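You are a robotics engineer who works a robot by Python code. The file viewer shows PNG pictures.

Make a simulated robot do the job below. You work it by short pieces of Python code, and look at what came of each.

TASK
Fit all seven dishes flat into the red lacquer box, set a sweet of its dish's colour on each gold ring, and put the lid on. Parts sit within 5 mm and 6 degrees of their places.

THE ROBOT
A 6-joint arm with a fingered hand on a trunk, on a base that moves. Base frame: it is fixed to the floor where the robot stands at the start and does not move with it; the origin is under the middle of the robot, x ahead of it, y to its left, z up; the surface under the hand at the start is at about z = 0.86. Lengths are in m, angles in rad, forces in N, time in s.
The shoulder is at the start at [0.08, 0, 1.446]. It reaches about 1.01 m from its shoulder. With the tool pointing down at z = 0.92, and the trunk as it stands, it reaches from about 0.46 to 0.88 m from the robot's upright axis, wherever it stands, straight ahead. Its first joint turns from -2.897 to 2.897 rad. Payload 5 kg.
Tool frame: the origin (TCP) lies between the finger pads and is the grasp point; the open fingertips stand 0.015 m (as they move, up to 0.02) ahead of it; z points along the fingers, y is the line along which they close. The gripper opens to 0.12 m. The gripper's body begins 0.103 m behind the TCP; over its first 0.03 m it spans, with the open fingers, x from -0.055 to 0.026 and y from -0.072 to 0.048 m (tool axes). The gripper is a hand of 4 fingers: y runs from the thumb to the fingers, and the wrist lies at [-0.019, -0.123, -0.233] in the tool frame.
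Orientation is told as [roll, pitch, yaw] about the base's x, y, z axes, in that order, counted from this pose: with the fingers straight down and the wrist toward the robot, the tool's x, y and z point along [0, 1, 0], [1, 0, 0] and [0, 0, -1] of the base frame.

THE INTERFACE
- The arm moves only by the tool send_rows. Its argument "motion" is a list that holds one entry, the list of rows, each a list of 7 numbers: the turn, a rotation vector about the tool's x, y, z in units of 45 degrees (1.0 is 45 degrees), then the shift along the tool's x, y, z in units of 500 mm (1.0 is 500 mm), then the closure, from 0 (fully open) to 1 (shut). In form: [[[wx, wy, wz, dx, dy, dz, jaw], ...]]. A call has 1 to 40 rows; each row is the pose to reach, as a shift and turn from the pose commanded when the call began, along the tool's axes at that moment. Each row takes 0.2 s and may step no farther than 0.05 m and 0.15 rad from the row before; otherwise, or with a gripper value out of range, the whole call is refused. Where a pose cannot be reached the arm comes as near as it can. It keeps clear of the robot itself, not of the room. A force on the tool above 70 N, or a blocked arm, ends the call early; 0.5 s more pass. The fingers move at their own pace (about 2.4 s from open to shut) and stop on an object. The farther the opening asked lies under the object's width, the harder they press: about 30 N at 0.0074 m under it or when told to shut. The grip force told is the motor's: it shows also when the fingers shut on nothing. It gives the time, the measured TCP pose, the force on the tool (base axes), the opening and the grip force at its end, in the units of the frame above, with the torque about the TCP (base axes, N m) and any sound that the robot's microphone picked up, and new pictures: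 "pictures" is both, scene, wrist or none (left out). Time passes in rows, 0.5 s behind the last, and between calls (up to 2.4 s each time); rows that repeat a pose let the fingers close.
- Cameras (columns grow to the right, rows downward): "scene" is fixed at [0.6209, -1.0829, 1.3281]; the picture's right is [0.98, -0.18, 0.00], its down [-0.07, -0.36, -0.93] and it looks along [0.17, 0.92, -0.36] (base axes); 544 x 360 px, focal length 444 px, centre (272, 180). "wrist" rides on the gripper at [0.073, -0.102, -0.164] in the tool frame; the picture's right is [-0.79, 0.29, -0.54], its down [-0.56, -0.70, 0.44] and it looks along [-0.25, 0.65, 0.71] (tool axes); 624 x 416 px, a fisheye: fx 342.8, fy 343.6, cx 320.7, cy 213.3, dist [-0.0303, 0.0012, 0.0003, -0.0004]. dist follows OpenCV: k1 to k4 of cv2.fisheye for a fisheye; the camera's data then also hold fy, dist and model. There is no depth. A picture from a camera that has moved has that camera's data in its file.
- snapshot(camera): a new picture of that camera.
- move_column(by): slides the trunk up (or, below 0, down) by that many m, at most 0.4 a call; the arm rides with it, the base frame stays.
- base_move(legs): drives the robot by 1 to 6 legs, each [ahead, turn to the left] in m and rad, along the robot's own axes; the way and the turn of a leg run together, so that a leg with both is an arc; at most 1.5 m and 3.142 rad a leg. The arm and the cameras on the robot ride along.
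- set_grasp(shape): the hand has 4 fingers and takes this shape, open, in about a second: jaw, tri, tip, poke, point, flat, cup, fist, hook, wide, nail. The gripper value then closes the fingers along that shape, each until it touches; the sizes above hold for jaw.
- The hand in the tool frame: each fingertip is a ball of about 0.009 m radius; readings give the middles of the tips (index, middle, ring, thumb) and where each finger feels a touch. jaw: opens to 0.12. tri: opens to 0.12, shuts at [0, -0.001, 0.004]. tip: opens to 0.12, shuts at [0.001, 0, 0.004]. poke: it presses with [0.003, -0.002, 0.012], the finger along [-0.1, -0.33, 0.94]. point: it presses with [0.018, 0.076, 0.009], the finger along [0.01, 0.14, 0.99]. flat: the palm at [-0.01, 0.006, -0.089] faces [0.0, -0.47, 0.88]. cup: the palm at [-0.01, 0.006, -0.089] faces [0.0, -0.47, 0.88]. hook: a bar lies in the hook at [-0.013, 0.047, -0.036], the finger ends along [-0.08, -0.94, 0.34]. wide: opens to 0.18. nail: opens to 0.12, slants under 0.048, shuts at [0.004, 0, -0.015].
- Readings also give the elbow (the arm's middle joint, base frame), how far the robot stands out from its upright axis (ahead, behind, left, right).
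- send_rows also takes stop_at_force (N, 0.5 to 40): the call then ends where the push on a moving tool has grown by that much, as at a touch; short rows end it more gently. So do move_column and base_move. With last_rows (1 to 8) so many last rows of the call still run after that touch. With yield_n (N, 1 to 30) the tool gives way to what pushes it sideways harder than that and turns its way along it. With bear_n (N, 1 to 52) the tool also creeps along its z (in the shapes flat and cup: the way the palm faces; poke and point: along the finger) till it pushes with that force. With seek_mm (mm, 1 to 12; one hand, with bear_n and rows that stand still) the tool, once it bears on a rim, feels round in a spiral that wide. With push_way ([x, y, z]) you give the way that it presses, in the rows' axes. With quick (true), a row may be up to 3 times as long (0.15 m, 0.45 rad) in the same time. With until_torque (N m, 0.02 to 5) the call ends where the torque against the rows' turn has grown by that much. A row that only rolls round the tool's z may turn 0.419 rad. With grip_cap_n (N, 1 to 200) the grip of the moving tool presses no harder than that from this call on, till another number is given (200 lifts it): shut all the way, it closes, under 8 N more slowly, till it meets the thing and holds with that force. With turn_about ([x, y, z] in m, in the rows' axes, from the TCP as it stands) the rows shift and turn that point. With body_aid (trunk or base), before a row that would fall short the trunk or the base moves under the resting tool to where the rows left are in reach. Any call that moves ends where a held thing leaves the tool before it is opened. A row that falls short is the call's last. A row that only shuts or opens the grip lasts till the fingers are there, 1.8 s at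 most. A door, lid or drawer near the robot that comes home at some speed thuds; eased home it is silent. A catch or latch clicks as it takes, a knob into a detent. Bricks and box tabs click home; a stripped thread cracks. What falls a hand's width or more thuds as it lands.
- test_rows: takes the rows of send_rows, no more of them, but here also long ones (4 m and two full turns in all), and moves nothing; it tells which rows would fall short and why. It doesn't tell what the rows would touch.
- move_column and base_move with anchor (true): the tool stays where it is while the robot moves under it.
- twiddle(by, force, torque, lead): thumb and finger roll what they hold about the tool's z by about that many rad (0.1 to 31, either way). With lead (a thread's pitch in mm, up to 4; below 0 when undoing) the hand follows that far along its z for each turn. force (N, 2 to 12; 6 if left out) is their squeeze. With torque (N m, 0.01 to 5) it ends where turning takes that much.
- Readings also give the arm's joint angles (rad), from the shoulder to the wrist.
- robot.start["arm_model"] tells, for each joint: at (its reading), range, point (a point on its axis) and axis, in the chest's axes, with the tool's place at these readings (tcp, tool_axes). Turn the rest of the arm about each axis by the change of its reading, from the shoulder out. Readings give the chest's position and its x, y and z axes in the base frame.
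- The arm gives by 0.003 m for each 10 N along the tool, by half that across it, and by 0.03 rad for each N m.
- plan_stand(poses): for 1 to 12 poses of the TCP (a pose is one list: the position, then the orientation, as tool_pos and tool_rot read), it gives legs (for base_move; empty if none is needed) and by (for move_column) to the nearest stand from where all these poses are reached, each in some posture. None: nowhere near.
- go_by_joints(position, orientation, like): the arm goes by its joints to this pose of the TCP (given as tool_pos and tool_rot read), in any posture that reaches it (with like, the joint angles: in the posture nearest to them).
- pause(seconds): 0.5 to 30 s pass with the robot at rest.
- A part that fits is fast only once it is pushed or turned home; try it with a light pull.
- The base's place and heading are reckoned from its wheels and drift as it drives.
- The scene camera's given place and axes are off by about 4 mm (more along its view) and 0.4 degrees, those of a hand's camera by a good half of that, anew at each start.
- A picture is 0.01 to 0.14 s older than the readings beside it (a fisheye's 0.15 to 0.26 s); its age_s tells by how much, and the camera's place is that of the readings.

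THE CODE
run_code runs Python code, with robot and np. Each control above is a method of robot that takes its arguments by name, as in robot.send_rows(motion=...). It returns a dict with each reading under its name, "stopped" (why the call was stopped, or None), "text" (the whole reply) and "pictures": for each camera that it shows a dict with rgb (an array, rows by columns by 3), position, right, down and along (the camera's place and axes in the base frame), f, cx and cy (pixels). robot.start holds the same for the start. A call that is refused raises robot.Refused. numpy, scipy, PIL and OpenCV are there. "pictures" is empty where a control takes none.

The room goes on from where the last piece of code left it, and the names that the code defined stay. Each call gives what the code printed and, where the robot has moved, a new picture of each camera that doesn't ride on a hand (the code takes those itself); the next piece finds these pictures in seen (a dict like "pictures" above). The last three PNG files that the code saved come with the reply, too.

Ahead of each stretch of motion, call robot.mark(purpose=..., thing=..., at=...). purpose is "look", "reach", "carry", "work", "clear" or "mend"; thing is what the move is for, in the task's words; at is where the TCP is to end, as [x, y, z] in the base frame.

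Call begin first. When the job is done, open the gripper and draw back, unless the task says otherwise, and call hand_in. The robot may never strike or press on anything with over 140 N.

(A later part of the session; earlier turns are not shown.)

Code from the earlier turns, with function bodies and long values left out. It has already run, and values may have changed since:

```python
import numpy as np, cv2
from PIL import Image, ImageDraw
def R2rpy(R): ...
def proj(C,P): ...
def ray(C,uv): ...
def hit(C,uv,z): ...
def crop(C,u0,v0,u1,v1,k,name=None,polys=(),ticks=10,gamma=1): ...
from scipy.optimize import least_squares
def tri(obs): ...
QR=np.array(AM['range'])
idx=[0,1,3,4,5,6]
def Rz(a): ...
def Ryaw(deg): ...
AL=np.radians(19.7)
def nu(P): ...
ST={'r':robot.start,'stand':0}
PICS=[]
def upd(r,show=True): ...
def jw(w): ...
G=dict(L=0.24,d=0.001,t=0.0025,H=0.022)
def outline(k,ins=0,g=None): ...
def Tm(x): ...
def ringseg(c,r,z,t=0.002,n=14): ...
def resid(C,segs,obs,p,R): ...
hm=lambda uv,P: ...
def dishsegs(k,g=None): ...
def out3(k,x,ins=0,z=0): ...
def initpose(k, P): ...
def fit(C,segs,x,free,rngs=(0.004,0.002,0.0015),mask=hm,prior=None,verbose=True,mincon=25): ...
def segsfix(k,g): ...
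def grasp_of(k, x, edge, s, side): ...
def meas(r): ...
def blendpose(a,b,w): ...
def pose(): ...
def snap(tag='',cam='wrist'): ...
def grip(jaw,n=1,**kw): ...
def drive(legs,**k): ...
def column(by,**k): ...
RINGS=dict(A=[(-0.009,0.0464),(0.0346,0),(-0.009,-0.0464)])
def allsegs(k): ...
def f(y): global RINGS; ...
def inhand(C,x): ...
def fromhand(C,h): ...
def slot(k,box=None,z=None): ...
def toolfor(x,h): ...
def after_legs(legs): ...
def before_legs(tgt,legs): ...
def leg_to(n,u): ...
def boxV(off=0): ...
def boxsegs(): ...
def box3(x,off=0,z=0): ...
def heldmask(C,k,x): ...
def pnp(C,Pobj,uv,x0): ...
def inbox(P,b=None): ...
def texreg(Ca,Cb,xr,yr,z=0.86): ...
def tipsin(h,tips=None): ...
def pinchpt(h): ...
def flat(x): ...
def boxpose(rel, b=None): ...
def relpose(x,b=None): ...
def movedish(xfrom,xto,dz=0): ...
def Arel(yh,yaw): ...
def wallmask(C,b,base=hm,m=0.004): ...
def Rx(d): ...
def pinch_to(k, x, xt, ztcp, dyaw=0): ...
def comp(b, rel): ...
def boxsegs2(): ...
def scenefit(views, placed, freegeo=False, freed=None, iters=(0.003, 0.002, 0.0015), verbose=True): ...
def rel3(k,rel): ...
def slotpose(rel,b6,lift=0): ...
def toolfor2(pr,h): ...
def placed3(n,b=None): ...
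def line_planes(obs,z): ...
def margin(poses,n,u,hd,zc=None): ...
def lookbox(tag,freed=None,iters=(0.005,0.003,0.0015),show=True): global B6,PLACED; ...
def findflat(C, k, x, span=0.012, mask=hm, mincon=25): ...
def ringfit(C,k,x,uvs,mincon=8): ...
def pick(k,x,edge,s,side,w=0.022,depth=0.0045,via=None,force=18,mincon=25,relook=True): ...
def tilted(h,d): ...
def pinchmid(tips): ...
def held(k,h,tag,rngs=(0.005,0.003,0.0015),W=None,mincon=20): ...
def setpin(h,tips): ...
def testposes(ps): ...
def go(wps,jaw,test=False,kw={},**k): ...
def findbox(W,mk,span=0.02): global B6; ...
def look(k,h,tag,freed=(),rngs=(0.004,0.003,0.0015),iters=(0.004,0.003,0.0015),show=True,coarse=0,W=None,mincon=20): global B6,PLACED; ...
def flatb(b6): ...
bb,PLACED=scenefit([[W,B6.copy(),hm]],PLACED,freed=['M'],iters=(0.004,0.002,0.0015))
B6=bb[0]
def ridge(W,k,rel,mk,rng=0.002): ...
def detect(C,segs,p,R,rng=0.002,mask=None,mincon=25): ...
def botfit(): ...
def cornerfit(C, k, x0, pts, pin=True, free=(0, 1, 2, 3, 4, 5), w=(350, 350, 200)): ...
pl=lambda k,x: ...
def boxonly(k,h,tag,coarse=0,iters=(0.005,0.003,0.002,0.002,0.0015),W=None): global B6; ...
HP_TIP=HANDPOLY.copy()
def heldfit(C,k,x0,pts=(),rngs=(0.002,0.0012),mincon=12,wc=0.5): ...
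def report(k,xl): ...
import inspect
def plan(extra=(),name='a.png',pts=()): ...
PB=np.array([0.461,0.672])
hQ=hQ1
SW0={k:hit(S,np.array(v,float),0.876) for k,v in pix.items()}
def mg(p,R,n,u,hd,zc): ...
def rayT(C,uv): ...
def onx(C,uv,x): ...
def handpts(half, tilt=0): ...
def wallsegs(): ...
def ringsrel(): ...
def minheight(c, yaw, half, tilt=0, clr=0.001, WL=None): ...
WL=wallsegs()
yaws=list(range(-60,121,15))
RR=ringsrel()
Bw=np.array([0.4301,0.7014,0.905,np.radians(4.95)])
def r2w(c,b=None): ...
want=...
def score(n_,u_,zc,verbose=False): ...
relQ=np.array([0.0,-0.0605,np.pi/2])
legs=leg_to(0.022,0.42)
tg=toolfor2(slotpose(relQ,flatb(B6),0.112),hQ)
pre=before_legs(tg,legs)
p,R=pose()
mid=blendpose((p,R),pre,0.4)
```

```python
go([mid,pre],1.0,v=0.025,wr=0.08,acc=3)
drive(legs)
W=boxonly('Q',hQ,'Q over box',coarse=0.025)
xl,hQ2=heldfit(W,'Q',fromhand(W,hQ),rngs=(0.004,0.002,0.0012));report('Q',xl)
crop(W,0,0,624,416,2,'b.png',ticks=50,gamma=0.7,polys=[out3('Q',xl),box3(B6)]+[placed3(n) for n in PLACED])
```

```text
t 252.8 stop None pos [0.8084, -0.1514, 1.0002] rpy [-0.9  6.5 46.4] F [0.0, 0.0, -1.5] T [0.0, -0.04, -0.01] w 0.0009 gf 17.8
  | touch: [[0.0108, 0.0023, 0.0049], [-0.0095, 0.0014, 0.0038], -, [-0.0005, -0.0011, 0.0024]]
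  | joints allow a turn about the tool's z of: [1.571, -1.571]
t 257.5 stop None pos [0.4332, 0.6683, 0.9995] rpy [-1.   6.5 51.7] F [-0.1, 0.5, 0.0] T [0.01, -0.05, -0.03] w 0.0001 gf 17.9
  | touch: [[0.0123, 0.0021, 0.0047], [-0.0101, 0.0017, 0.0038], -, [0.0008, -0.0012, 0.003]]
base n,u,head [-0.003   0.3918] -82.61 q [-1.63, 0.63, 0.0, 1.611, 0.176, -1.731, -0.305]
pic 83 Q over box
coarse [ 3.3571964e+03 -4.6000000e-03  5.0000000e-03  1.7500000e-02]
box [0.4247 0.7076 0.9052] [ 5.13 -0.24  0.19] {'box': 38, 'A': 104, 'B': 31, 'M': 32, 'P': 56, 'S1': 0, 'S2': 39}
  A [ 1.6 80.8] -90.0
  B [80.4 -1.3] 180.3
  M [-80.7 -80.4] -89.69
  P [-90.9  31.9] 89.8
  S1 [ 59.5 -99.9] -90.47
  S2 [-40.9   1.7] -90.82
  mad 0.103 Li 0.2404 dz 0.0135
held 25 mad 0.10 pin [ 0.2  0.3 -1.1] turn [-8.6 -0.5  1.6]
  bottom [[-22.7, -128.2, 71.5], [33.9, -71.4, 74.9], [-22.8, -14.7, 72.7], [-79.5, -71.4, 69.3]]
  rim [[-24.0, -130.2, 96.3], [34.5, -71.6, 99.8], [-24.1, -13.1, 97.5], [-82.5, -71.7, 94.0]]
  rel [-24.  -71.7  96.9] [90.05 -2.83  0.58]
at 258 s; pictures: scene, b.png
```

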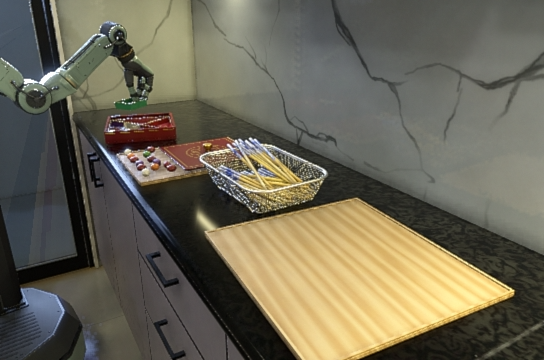

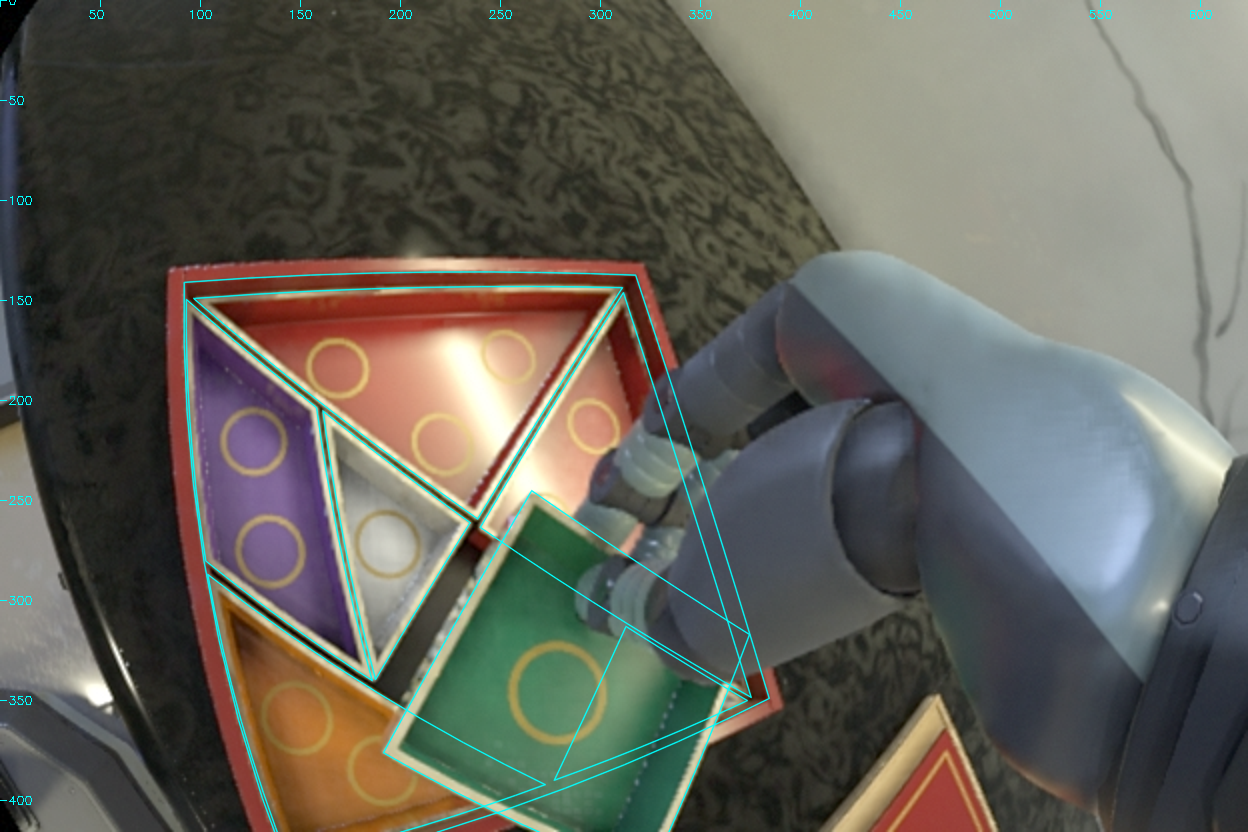

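```python
hQ=hQ2
d=lambda n:rel3(*PLACED[n])
sB=[v[0]+v[1] for v in d('B')[1:]];sM=[v[0]+v[1] for v in d('M')[[0,2]]];dS1=[v[0]-v[1] for v in d('S1')[1:]];dS2=[v[0]-v[1] for v in d('S2')[[0,2]]]
print(np.round(sB,4),np.round(sM,4),np.round(dS1,4),np.round(dS2,4))
sB=[sB[0],np.mean(sB)]
s_=(np.mean(sB)+np.mean(sM))/2;d_=(np.mean(dS1)+np.mean(dS2))/2
relQ=np.array([(s_+d_)/2,(s_-d_)/2,np.radians(89.9)]);print(relQ)
tg=toolfor2(slotpose(relQ,flatb(B6),0.033),hQ);print(tg[0],np.degrees(R2rpy(tg[1])))
robot.mark(purpose='carry',thing='green dish',at=[float(v) for v in tg[0]])
up=(tg[0]+[0,0,0.035],tg[1])
go([up,tg],1.0,v=0.018,blend=0.03,acc=2,kw=dict(stop_at_force=5))
W=boxonly('Q',hQ,'Q low')
xl,hQ2=heldfit(W,'Q',fromhand(W,hQ),rngs=(0.003,0.002,0.0012));e=report('Q',xl)
crop(W,120,180,440,416,4,'b.png',ticks=20,gamma=0.7,polys=[out3('Q',xl),out3('Q',xl,G['tap'],-G['H']),box3(B6)]+[placed3(n) for n in PLACED])
```

```text
[0.0001 0.0013] [-0.1231 -0.1219] [0.1212 0.1202] [-0.0035 -0.0051]
[-1.43052221e-03 -5.96297411e-02  1.56905100e+00]
[0.45416072 0.68121264 0.91982787] [ 0.62056136  8.55549798 51.78648939]
t 262.1 stop None pos [0.4525, 0.6803, 0.9198] rpy [ 0.6  8.4 52. ] F [0.6, 0.1, -1.4] T [0.03, -0.03, 0.01] w 0.0001 gf 18.0
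  | touch: [[0.0119, 0.0015, 0.0042], [-0.0108, 0.0009, 0.0041], -, [0.0006, -0.0018, 0.0031]]
  | joints allow a turn about the tool's z of: [1.92, -1.047]
pic 84 Q low
box [0.4259 0.7044 0.9052] [ 5.08 -0.14  0.19] {'box': 54, 'A': 103, 'B': 31, 'M': 21, 'P': 68, 'S1': 14, 'S2': 32}
  A [ 1.6 80.8] -90.0
  B [80.4 -1.3] 180.3
  M [-80.7 -80.4] -89.69
  P [-90.9  31.9] 89.8
  S1 [ 59.5 -99.9] -90.47
  S2 [-40.9   1.7] -90.82
  mad 0.161 Li 0.2404 dz 0.0135
held 24 mad 0.07 pin [ 0.5  0.5 -2. ] turn [-9.3 -1.2  2.5]
  bottom [[-3.7, -113.7, -5.3], [53.8, -57.7, -3.8], [-2.2, -0.2, -4.8], [-59.7, -56.2, -6.4]]
  rim [[-4.3, -115.6, 19.5], [55.1, -57.8, 21.1], [-2.7, 1.5, 20.0], [-62.1, -56.2, 18.4]]
  rel [ -3.5 -57.   19.7] [89.21 -1.33  0.22]
at 262 s; pictures: scene, b.png
```

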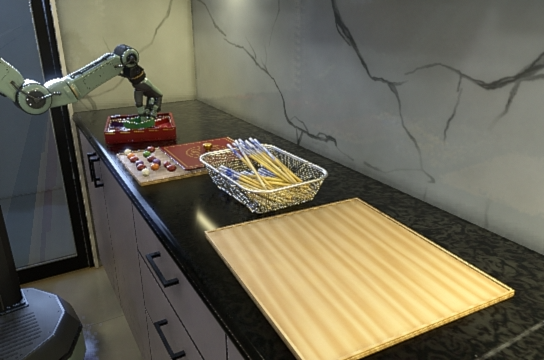

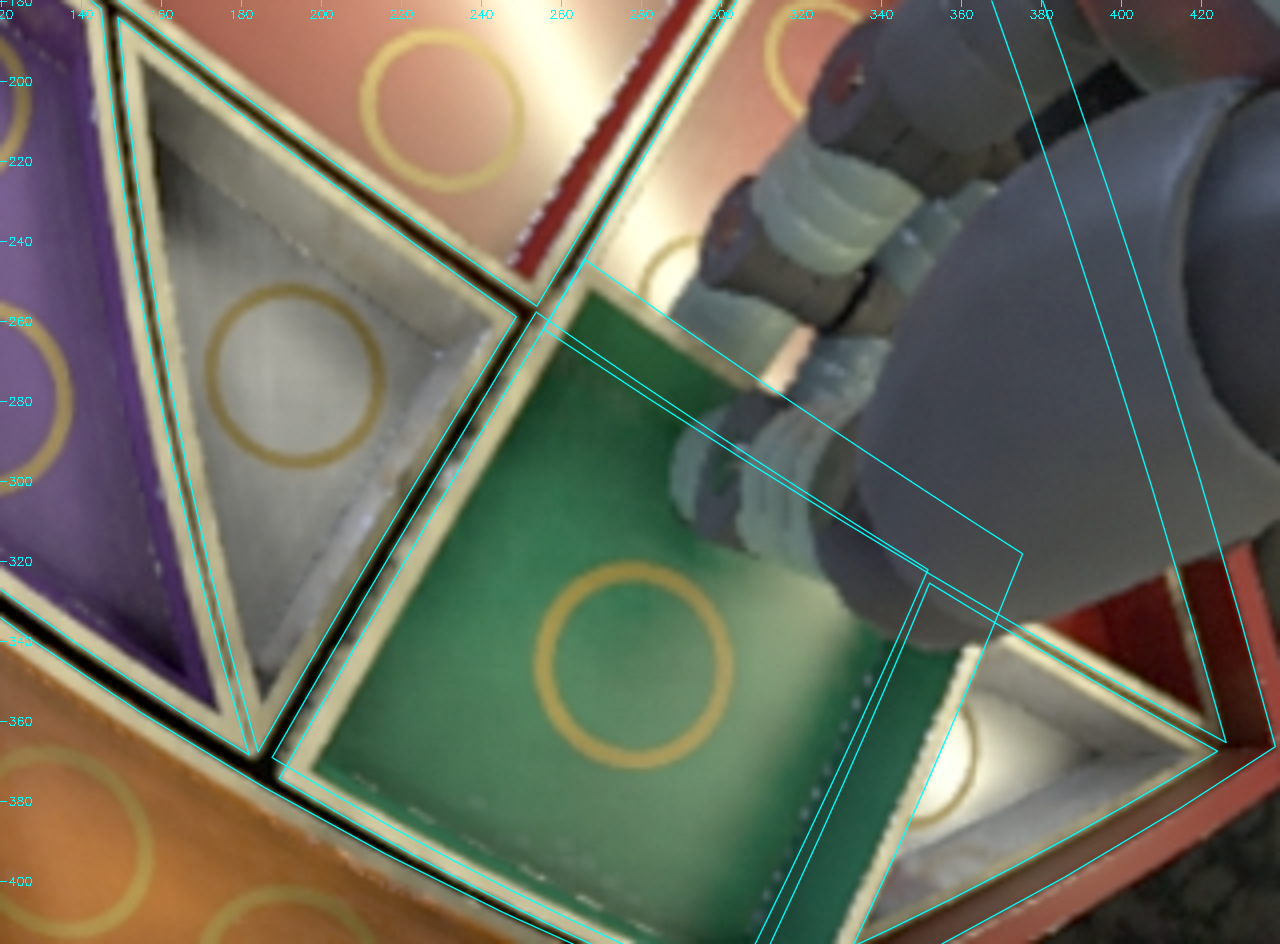

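```python
hQ=hQ2
t1=toolfor2(slotpose(relQ,B6,0.029),hQ);t2=toolfor2(slotpose(relQ,B6,0.0165),hQ);print(t1[0],t2[0],np.degrees(R2rpy(t2[1])))
robot.mark(purpose='carry',thing='green dish',at=[float(v) for v in t2[0]])
r=go([t1,t2],1.0,v=0.004,blend=0.002,acc=1,kw=dict(stop_at_force=3))
W=boxonly('Q',hQ,'Q in')
xl,hQ2=heldfit(W,'Q',fromhand(W,hQ),rngs=(0.003,0.002,0.0012));e=report('Q',xl)
print('tips in box',np.round(inbox(W['tp']+W['tips'][[0,1,3]]@W['tR'].T,B6)*1e3,1))
crop(W,120,180,440,416,4,'b.png',ticks=20,gamma=0.7,polys=[out3('Q',xl),box3(B6)]+[placed3(n) for n in PLACED])
```

```text
[0.45545328 0.67829464 0.91519263] [0.45541144 0.6782637  0.90269274] [ 1.47276841  9.54710517 52.69346417]
t 263.9 stop stopped in row 6: the force on the tool changed by as much as was asked; the commanded pose now lies on the row's line, as far along as the tool got pos [0.4556, 0.6783, 0.9076] rpy [ 1.5  9.6 52.4] F [0.1, -0.4, -1.3] T [0.01, -0.05, -0.04] w 0.0002 gf 18.3
  | touch: [[0.0117, 0.0024, 0.0042], [-0.0104, 0.0008, 0.0041], -, [0.0007, -0.0018, 0.0018]]
  | joints allow a turn about the tool's z of: [1.92, -1.047]
  | stopped in row 6: the force on the tool changed by as much as was asked; the commanded pose now lies on the row's line, as far along as the tool got
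pic 85 Q in
box [0.4267 0.7025 0.9049] [ 5.11 -0.07  0.21] {'box': 58, 'A': 104, 'B': 32, 'M': 22, 'P': 68, 'S1': 14, 'S2': 32}
  A [ 1.6 80.8] -90.0
  B [80.4 -1.3] 180.3
  M [-80.7 -80.4] -89.69
  P [-90.9  31.9] 89.8
  S1 [ 59.5 -99.9] -90.47
  S2 [-40.9   1.7] -90.82
  mad 0.168 Li 0.2404 dz 0.0135
held 25 mad 0.08 pin [ 0.3  0.6 -1.6] turn [-11.3  -2.3   3.1]
  bottom [[-2.5, -114.1, -18.3], [55.1, -58.3, -15.6], [-0.6, -0.6, -17.3], [-58.3, -56.4, -20.0]]
  rim [[-3.5, -116.1, 6.5], [56.0, -58.6, 9.2], [-1.6, 1.0, 7.5], [-61.1, -56.6, 4.7]]
  rel [ -2.5 -57.6   7. ] [89.05 -2.22  0.47]
tips in box [[ 22.9 -12.2  -2.5]
 [ 38.7 -29.7  -1. ]
 [ 19.3 -33.2   0.9]]
at 264 s; pictures: scene, b.png
```

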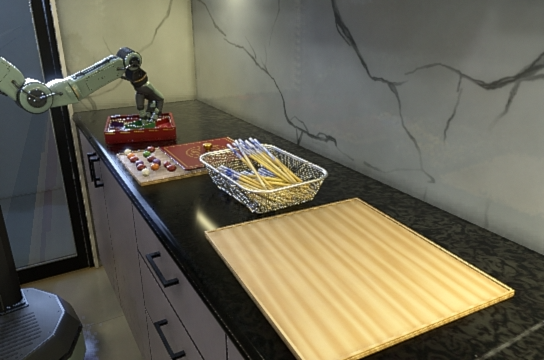

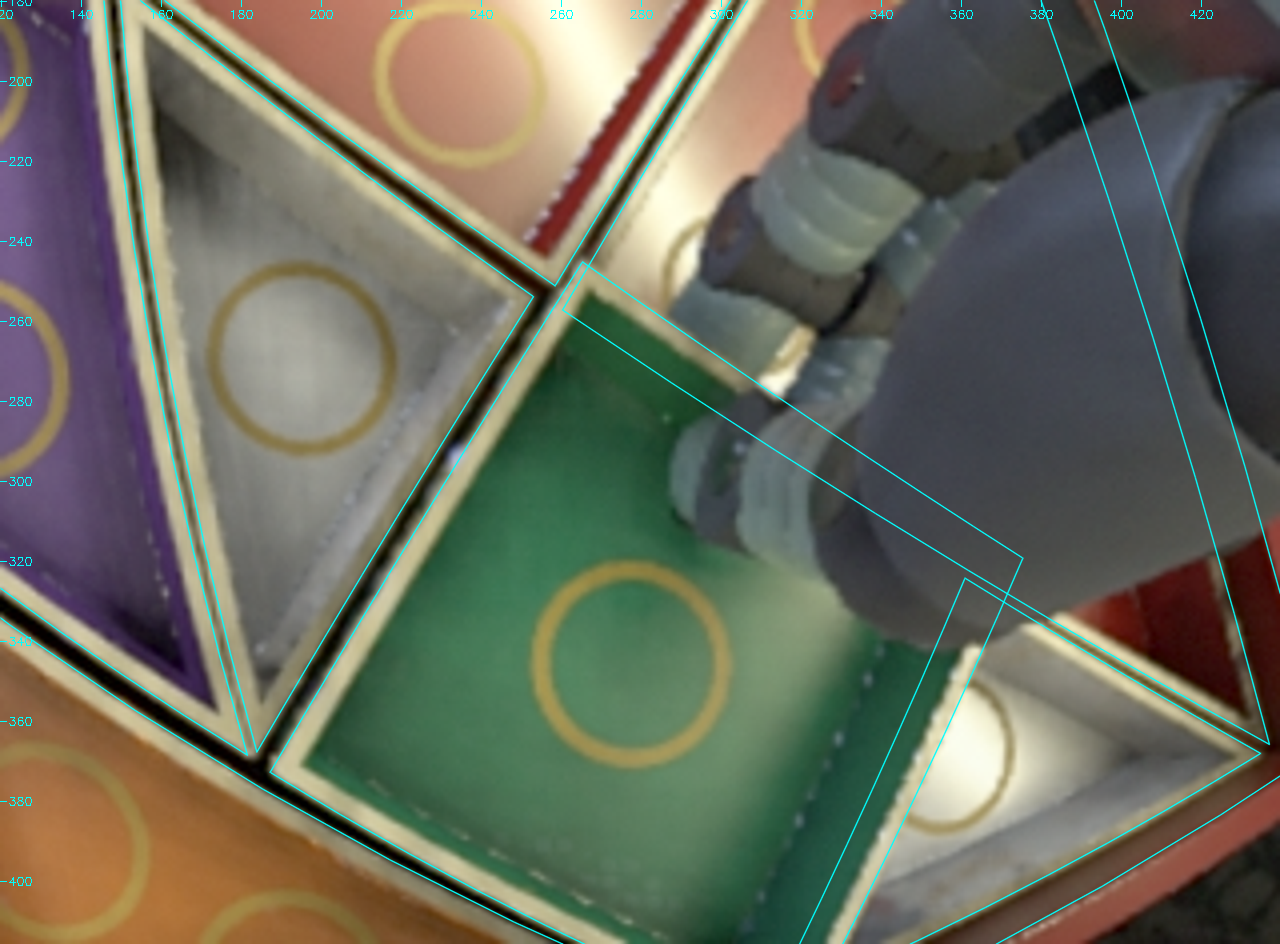

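```python
p,R=pose();Rb=Tm(B6)[1]
tgt=p+Rb@[0.0009,-0.0016,-0.0045]
robot.mark(purpose='carry',thing='green dish',at=[float(v) for v in tgt])
r=go([(tgt,R)],1.0,v=0.002,acc=1,kw=dict(stop_at_force=4))
W=boxonly('Q',hQ2,'Q in2')
xl,hQ2=heldfit(W,'Q',fromhand(W,hQ2),rngs=(0.003,0.002,0.0012));e=report('Q',xl)
print('tips in box',np.round(inbox(W['tp']+W['tips'][[0,1,3]]@W['tR'].T,B6)*1e3,1))
crop(W,120,180,440,416,4,'b.png',ticks=20,gamma=0.7)
```

```text
t 265.2 stop stopped in row 4: the force on the tool changed by as much as was asked; the commanded pose now lies on the row's line, as far along as the tool got pos [0.4559, 0.6786, 0.9074] rpy [ 1.4  9.4 52.4] F [-0.7, 0.2, 2.0] T [0.03, -0.1, -0.01] w 0.0001 gf 18.0
  | touch: [[0.0118, 0.0018, 0.0051], [-0.0122, 0.001, 0.0059], -, [0.0006, -0.0018, 0.003]]
  | joints allow a turn about the tool's z of: [1.92, -0.873]
  | stopped in row 4: the force on the tool changed by as much as was asked; the commanded pose now lies on the row's line, as far along as the tool got
pic 86 Q in2
box [0.4268 0.7026 0.9048] [ 5.08 -0.05  0.12] {'box': 59, 'A': 104, 'B': 32, 'M': 26, 'P': 68, 'S1': 14, 'S2': 32}
  A [ 1.6 80.8] -90.0
  B [80.4 -1.3] 180.3
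  M [-80.7 -80.4] -89.69
  P [-90.9  31.9] 89.8
  S1 [ 59.5 -99.9] -90.47
  S2 [-40.9   1.7] -90.82
  mad 0.171 Li 0.2404 dz 0.0135
held 27 mad 0.11 pin [ 0.4  0.6 -1.3] turn [-11.1  -2.3   3.5]
  bottom [[-2.8, -113.9, -18.5], [55.1, -58.4, -16.0], [-0.3, -0.4, -17.8], [-58.3, -55.8, -20.3]]
  rim [[-3.8, -115.8, 6.3], [56.0, -58.6, 8.8], [-1.2, 1.3, 7.0], [-61.0, -55.9, 4.4]]
  rel [ -2.5 -57.3   6.6] [88.71 -2.15  0.3 ]
tips in box [[ 23.2 -11.9  -2.6]
 [ 38.9 -29.4  -1.1]
 [ 19.6 -33.    0.7]]
at 265 s; pictures: scene, b.png
```

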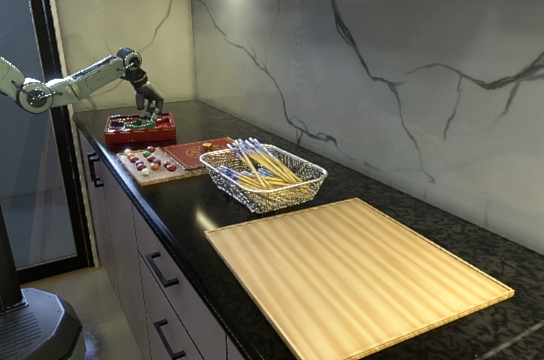

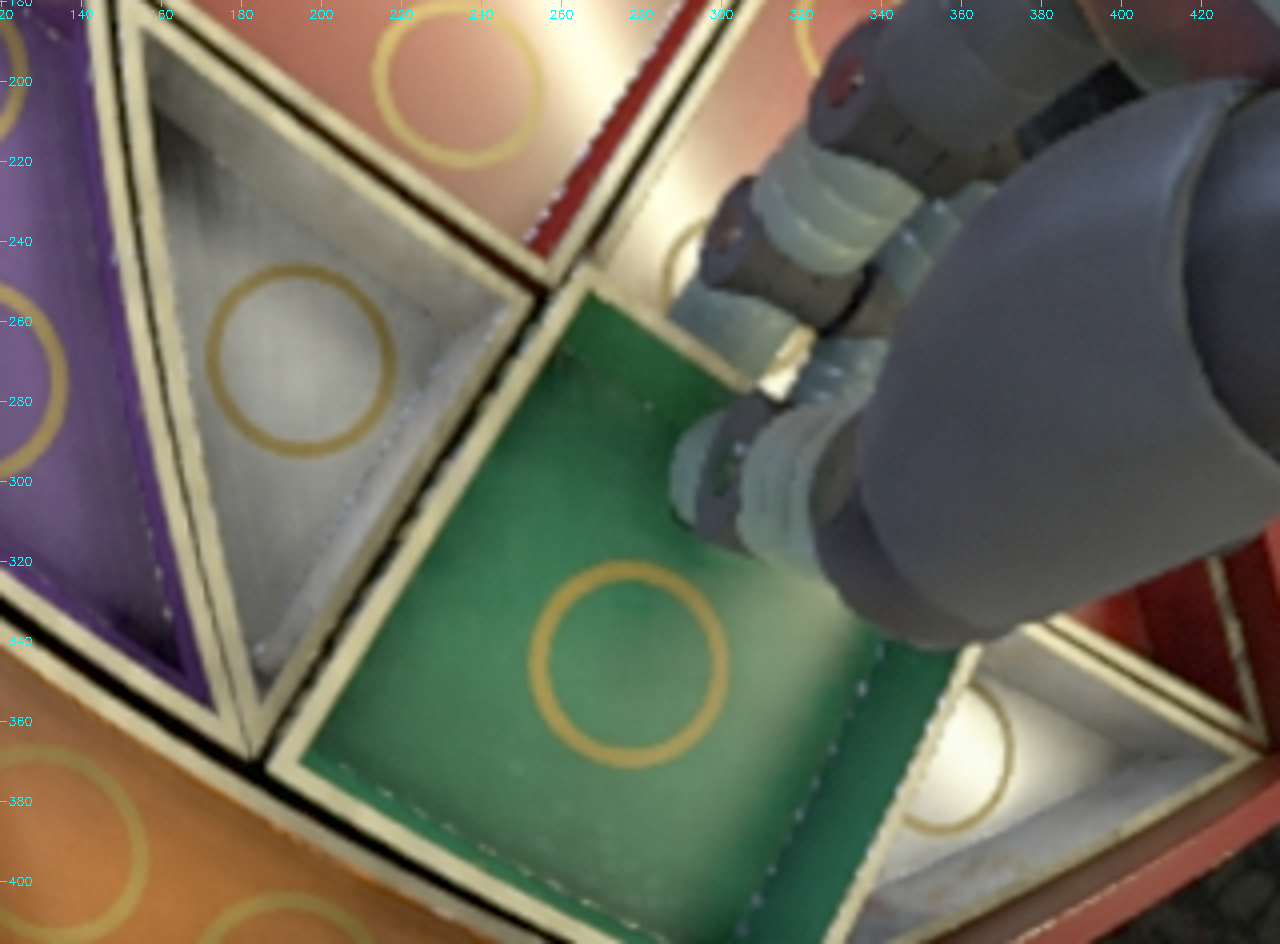

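```python
p,R=pose();Rb=Tm(B6)[1]
c=Tm(xl)[0];Qz=Rz(np.radians(1.0))
tgt=c+Qz@(p-c)+Rb@[0.0,-0.0022,0.0004]
robot.mark(purpose='carry',thing='green dish',at=[float(v) for v in tgt])
r=go([(tgt,Qz@R)],1.0,v=0.003,acc=1)
W=boxonly('Q',hQ2,'Q in3')
xl,hQ2=heldfit(W,'Q',fromhand(W,hQ2),rngs=(0.003,0.002,0.0012));e=report('Q',xl)
```

```text
t 265.9 stop None pos [0.4563, 0.6772, 0.9078] rpy [ 1.5  9.3 53.6] F [1.2, 3.0, 1.3] T [0.11, -0.04, -0.07] w 0.0001 gf 17.8
  | touch: [[0.0142, 0.0051, 0.0082], [-0.0111, 0.0006, 0.0052], -, [0.0004, -0.001, 0.0024]]
  | joints allow a turn about the tool's z of: [1.92, -0.873]
pic 87 Q in3
box [0.4273 0.7021 0.9046] [ 5.41 -0.11 -0.04] {'box': 59, 'A': 104, 'B': 30, 'M': 29, 'P': 68, 'S1': 15, 'S2': 32}
  A [ 1.6 80.8] -90.0
  B [80.4 -1.3] 180.3
  M [-80.7 -80.4] -89.69
  P [-90.9  31.9] 89.8
  S1 [ 59.5 -99.9] -90.47
  S2 [-40.9   1.7] -90.82
  mad 0.165 Li 0.2404 dz 0.0135
held 27 mad 0.09 pin [ 0.2  0.8 -1.1] turn [-11.2  -2.4   3.9]
  bottom [[-3.0, -114.9, -18.5], [54.7, -59.1, -15.9], [-1.1, -1.4, -17.4], [-58.7, -57.1, -20.1]]
  rim [[-4.0, -116.9, 6.2], [55.6, -59.4, 9.0], [-2.0, 0.2, 7.4], [-61.5, -57.3, 4.6]]
  rel [ -3.  -58.4   6.8] [89.01 -2.12  0.54]
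at 266 s; pictures: scene
```

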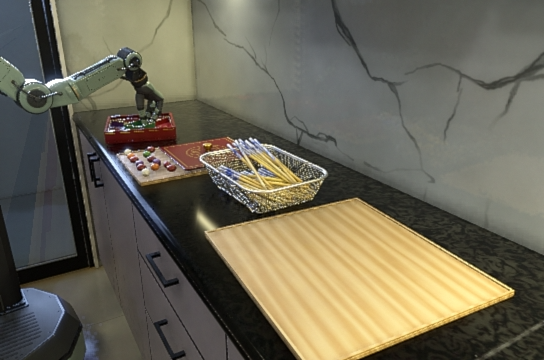

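```python
p,R=pose()
robot.mark(purpose='clear',thing='green dish',at=[float(v) for v in p])
grip(jw(0.018),1)
PLACED['Q']=('Q',np.array([-0.002,-0.059,np.radians(89.5)]))
W=lookbox('Q released',freed=['Q','B','S2'])
x6,o=fit(W,allsegs('Q'),np.r_[comp(B6,PLACED['Q'][1])[0],B6[3]+PLACED['Q'][1][2],0,0],[0,1,2,3,4,5],rngs=(0.003,0.002),mincon=15);report('Q',x6)
```

```text
t 268.4 stop None pos [0.4561, 0.6755, 0.9089] rpy [ 1.6  9.5 53.7] F [-0.4, -0.1, 0.8] T [-0.02, -0.04, -0.04] w 0.0192 gf 0.0
  | mean force: [-0.17, 0.11, -0.03]
  | joints allow a turn about the tool's z of: [1.92, -0.873]
tips [[0.0114, 0.0184, 0.0053], [-0.011, 0.0184, 0.0049], [-0.0326, -0.0079, -0.0653], [-0.0001, -0.0185, 0.0027]]
pic 88 Q released
box [0.427  0.7023 0.9046] [ 4.99 -0.08  0.04] {'box': 57, 'A': 104, 'B': 33, 'M': 32, 'P': 68, 'S1': 20, 'S2': 39, 'Q': 34}
  A [ 1.6 80.8] -90.0
  B [80.  -1.4] 180.21
  M [-80.7 -80.4] -89.69
  P [-90.9  31.9] 89.8
  S1 [ 59.5 -99.9] -90.47
  S2 [-40.9   1.6] -90.99
  Q [ -1.  -58.9] 90.4
  mad 0.155 Li 0.2404 dz 0.0135
[0.431  0.6434 0.8909] [95.37  0.12 -0.72] n 34 mad px 0.04 edges mm {-1: (14, -0.02), 0: (4, 0.03), 1: (3, -0.06), 2: (8, 0.0), 3: (5, -0.02)}
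  bottom [[-0.4, -115.7, -38.6], [56.0, -58.6, -37.7], [-1.1, -2.2, -38.4], [-57.5, -59.3, -39.3]]
  rim [[-0.7, -117.6, -13.8], [57.5, -58.6, -12.9], [-1.5, -0.4, -13.6], [-59.7, -59.4, -14.5]]
  rel [ -1.1 -59.  -13.7] [90.38 -0.78  0.14]
at 268 s; pictures: scene, b.png
```

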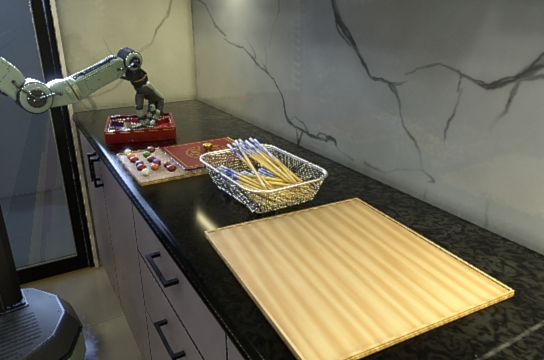

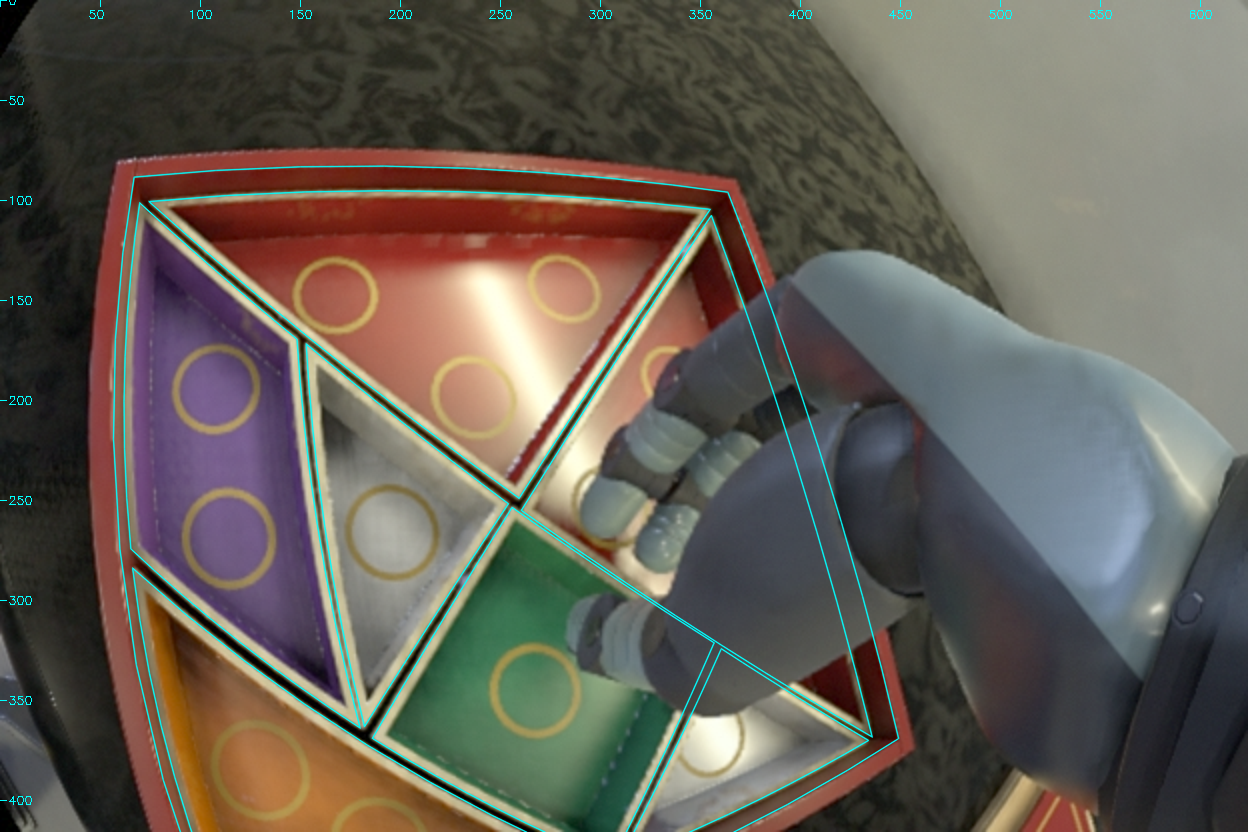

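```python
p,R=pose()
dr=np.array([0.427,0.7023,0])-np.array([0.4301-0.014,0.7014+0.006,0]);print('drift',dr)
hv=np.r_[(SW0['r6']+dr)[:2],0.965]
robot.mark(purpose='reach',thing='red sweet',at=[float(hv[0]),float(hv[1]),0.881])
go([(p+[0,0,0.06],R),(hv,Ryaw(50))],jw(0.034),v=0.045,blend=0.05,jaw0=ST['jaw'],jspan=(0.2,0.8))
upd(robot.set_grasp(shape='tip'));ST['jaw']=0;HANDPOLY=HP_TIP
W=snap('sweets hover');WH=W
crop(W,0,0,624,416,2,'b.png',ticks=20,gamma=0.8)
```

```text
drift [ 0.0109 -0.0051  0.    ]
t 271.6 stop None pos [0.5641, 0.2018, 0.9667] rpy [ 0.1  0.2 49.9] F [-0.1, 0.2, -0.4] T [0.0, -0.02, 0.04] w 0.0339 gf 0.0
  | joints allow a turn about the tool's z of: [3.142, -0.698]
t 272.5 stop None pos [0.5641, 0.2021, 0.9665] rpy [ 0.   0.2 49.9] F [0.7, -0.3, 0.0] T [-0.03, 0.04, -0.03] w 0.1095 gf 0.0
pic 89 sweets hover
at 273 s; pictures: scene, b.png
```

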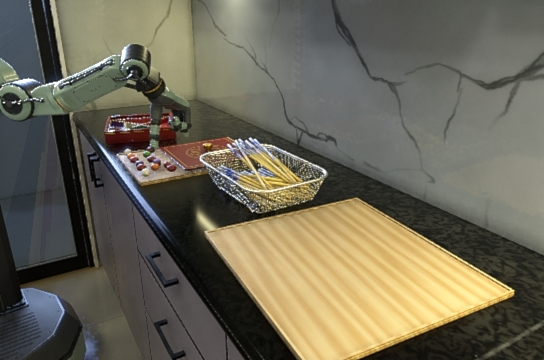

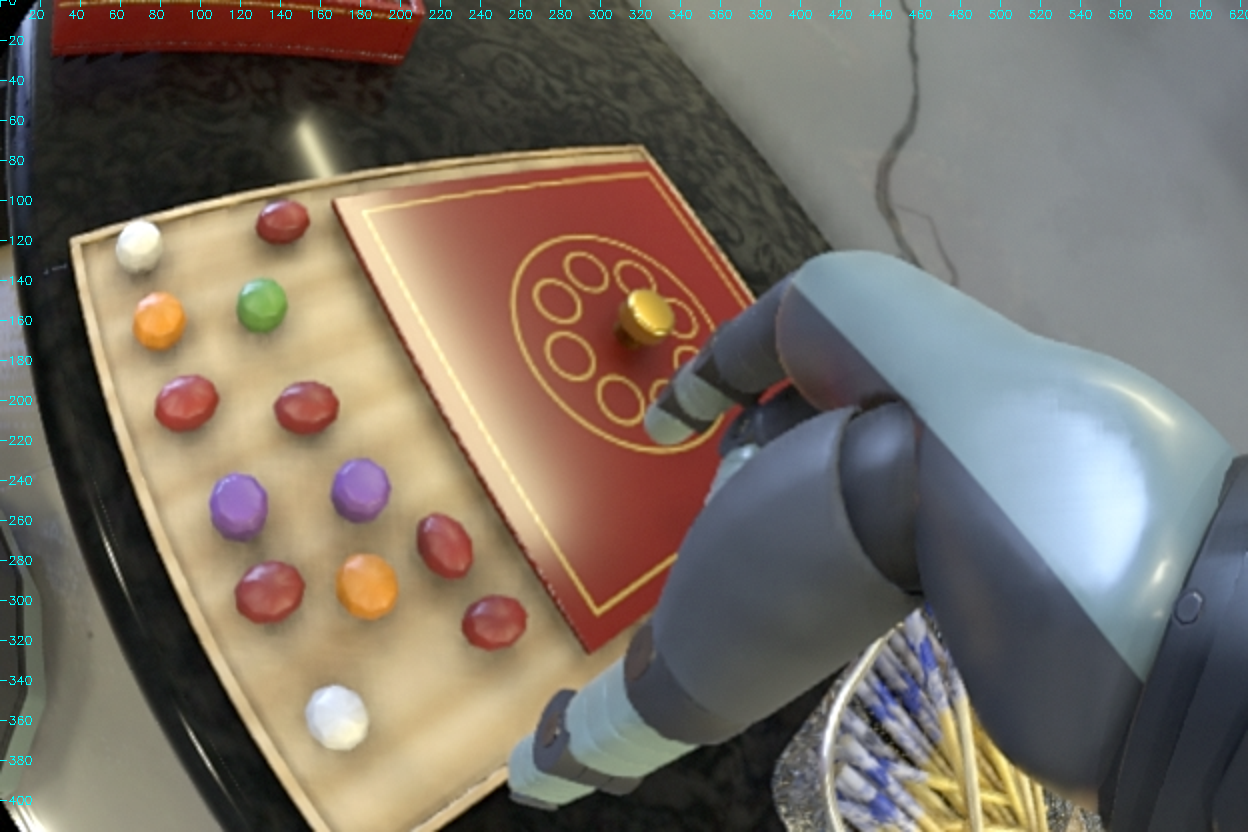

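```python
pixH={'w1':(69.5,123),'o1':(79.5,160.5),'r1':(93,201.5),'p1':(119.5,253.5),'r2':(135,296),'w2':(168.5,358.5),'r3':(141,111),'g':(131,152.5),'r4':(153.5,204),'p2':(180.5,245),'o2':(183.5,293),'r5':(222,273),'r6':(247,311)}
from scipy.ndimage import gaussian_filter, map_coordinates
def contour(C,P,r0=0.0115,n=36,lo=0.6,hi=1.45,mask=None):
    # silhouette points round the 3D centre P: strongest colour step along rays
    lab=cv2.cvtColor(np.ascontiguousarray(C['rgb']),cv2.COLOR_RGB2LAB).astype(float);lab=gaussian_filter(lab,(0.6,0.6,0))
    d=P-C['position'];d/=np.linalg.norm(d);e1=np.cross(d,[0,0,1.]) if abs(d[2])<0.999 else np.array([1.,0,0]);e1/=np.linalg.norm(e1);e2=np.cross(d,e1)
    rs=np.linspace(lo,hi,50)*r0;out=[]
    for a in np.linspace(0,2*np.pi,n,endpoint=False):
        Q=P+np.outer(rs,np.cos(a)*e1+np.sin(a)*e2);uv=proj(C,Q)
        if uv[:,0].min()<1 or uv[:,1].min()<1 or uv[:,0].max()>622 or uv[:,1].max()>414: continue
        v=np.stack([map_coordinates(lab[...,k],[uv[:,1],uv[:,0]],order=1) for k in range(3)],1)*[0.45,1,1]
        g=np.linalg.norm(v[4:]-v[:-4],axis=1);i=np.argmax(g)
        if i==0 or i==len(g)-1: continue
        w=np.clip(g-0.6*g[i],0,None);w[np.abs(np.arange(len(g))-i)>5]=0;t=(w*np.arange(len(g))).sum()/w.sum()+2
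        q=np.array([np.interp(t,np.arange(50),uv[:,k]) for k in (0,1)])
        if mask is not None and mask(q,None): continue
        out.append(q)
    return np.array(out)
def ellres(C,uv,c,R,ax):
    D=np.array([ray(C,q) for q in uv])@R/ax;o=(C['position']-c)@R/ax
    t=-(D@o)/(D*D).sum(1);return (np.linalg.norm(o+D*t[:,None],axis=1)-1)*np.mean(ax)*1e3
ZB=0.867
SW={};CT={}
for k,uv in pixH.items():
    P=hit(WH,np.array(uv,float),0.876);CT[k]=contour(WH,P);SW[k]=dict(c=P)
    cc=0.009
    def f(y): return np.r_[ellres(WH,CT[k],np.r_[y[:2],ZB+cc],Rz(y[2]),np.array([y[3],y[4],cc]))]
    best=min([least_squares(f,[P[0],P[1],a,0.013,0.0105],loss='soft_l1',f_scale=0.3,x_scale=[.001,.001,.1,.001,.001]) for a in (0,0.8,1.6,2.4)],key=lambda r:r.cost);y=best.x
    if y[3]<y[4]: y[2]+=np.pi/2;y[3],y[4]=y[4],y[3]
    SW[k]=dict(c=np.r_[y[:2],ZB+cc],yaw=y[2]%np.pi,ax=np.array([y[3],y[4],cc]))
    print(k,np.round(y[:2],4),np.round(nu(SW[k]['c'])[:2],3),round(np.degrees(y[2])%180),np.round(y[3:]*2e3,1),len(CT[k]),'mad %.2f'%np.median(abs(best.fun)))
im=cv2.resize(WH['rgb'][90:390,40:290],None,fx=4,fy=4,interpolation=cv2.INTER_CUBIC)
for k in CT:
    for q in CT[k]: cv2.circle(im,(int((q[0]-40+.5)*4),int((q[1]-90+.5)*4)),1,(0,255,255),-1)
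Image.fromarray(im).save('a.png')
```

```text
w1 [0.4092 0.3901] [0.517 0.229] 104 [27.9 22.6] 33 mad 0.44
o1 [0.424  0.3477] [0.516 0.184] 94 [26.  24.5] 36 mad 0.14
r1 [0.4379 0.3083] [0.516 0.143] 22 [28.9 22.2] 36 mad 0.15
p1 [0.4578 0.2639] [0.52  0.094] 81 [26.9 23.8] 36 mad 0.12
r2 [0.466  0.2301] [0.516 0.06 ] 20 [28.9 21.6] 36 mad 0.24
w2 [0.4819 0.1815] [0.515 0.008] 92 [23.6 22.9] 36 mad 0.12
r3 [0.4821 0.4064] [0.591 0.22 ] 30 [28.9 23.7] 34 mad 0.19
g [0.4721 0.356 ] [0.564 0.176] 71 [26.7 23.7] 36 mad 0.19
r4 [0.4903 0.3053] [0.564 0.122] 9 [28.6 22.7] 36 mad 0.14
p2 [0.509  0.2679] [0.57  0.081] 57 [27.5 24. ] 36 mad 0.13
o2 [0.5046 0.2289] [0.552 0.045] 53 [25.1 24.5] 36 mad 0.14
r5 [0.5404 0.2417] [0.59  0.045] 110 [28.6 22.2] 36 mad 0.12
r6 [0.5541 0.2075] [0.592 0.009] 8 [28.6 22.1] 36 mad 0.13
at 273 s; pictures: a.png
```

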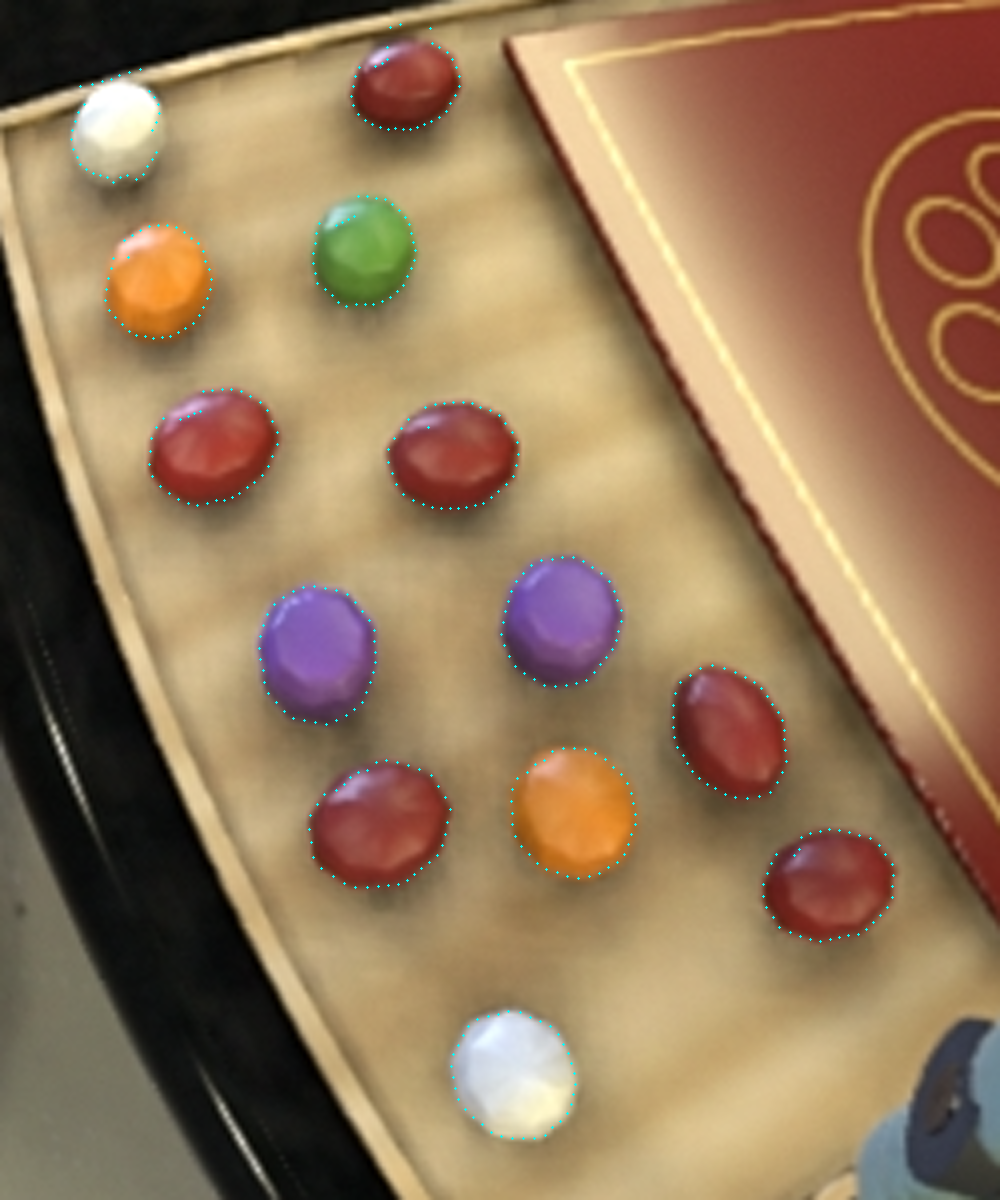

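```python
crop(WH,150,60,390,340,4,'a.png',ticks=10,gamma=0.8)
for z in (0.872,0.877,0.882):
    Pc=[hit(WH,np.array(uv,float),z) for uv in [(166,99.5),(293.5,325.5),(325,81)]]
    print(z,np.round(nu(np.array(Pc)),4).tolist(),np.linalg.norm(Pc[0]-Pc[1]),np.linalg.norm(Pc[0]-Pc[2]))
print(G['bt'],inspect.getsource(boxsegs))
W=PICS[88]
print([np.round(inbox(hit(W,np.array(uv,float),B6[2]),B6)*1e3,1) for uv in [(58.5,80),(368,89.5),(457,374)]])
S=snap('scene sweets',cam='scene');crop(S,110,135,240,190,9,'b.png',ticks=10)
```

```text
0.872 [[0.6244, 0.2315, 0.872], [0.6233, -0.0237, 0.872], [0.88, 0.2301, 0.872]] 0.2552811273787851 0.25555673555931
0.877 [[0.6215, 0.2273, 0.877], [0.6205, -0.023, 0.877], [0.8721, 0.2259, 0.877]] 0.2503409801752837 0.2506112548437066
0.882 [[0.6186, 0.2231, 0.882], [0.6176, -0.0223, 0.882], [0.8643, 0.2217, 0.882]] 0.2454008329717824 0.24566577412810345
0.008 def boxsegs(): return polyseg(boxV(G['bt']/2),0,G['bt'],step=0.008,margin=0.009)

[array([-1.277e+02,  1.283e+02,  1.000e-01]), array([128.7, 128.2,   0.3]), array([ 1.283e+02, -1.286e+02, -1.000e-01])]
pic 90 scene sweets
at 273 s; pictures: a.png, b.png
```

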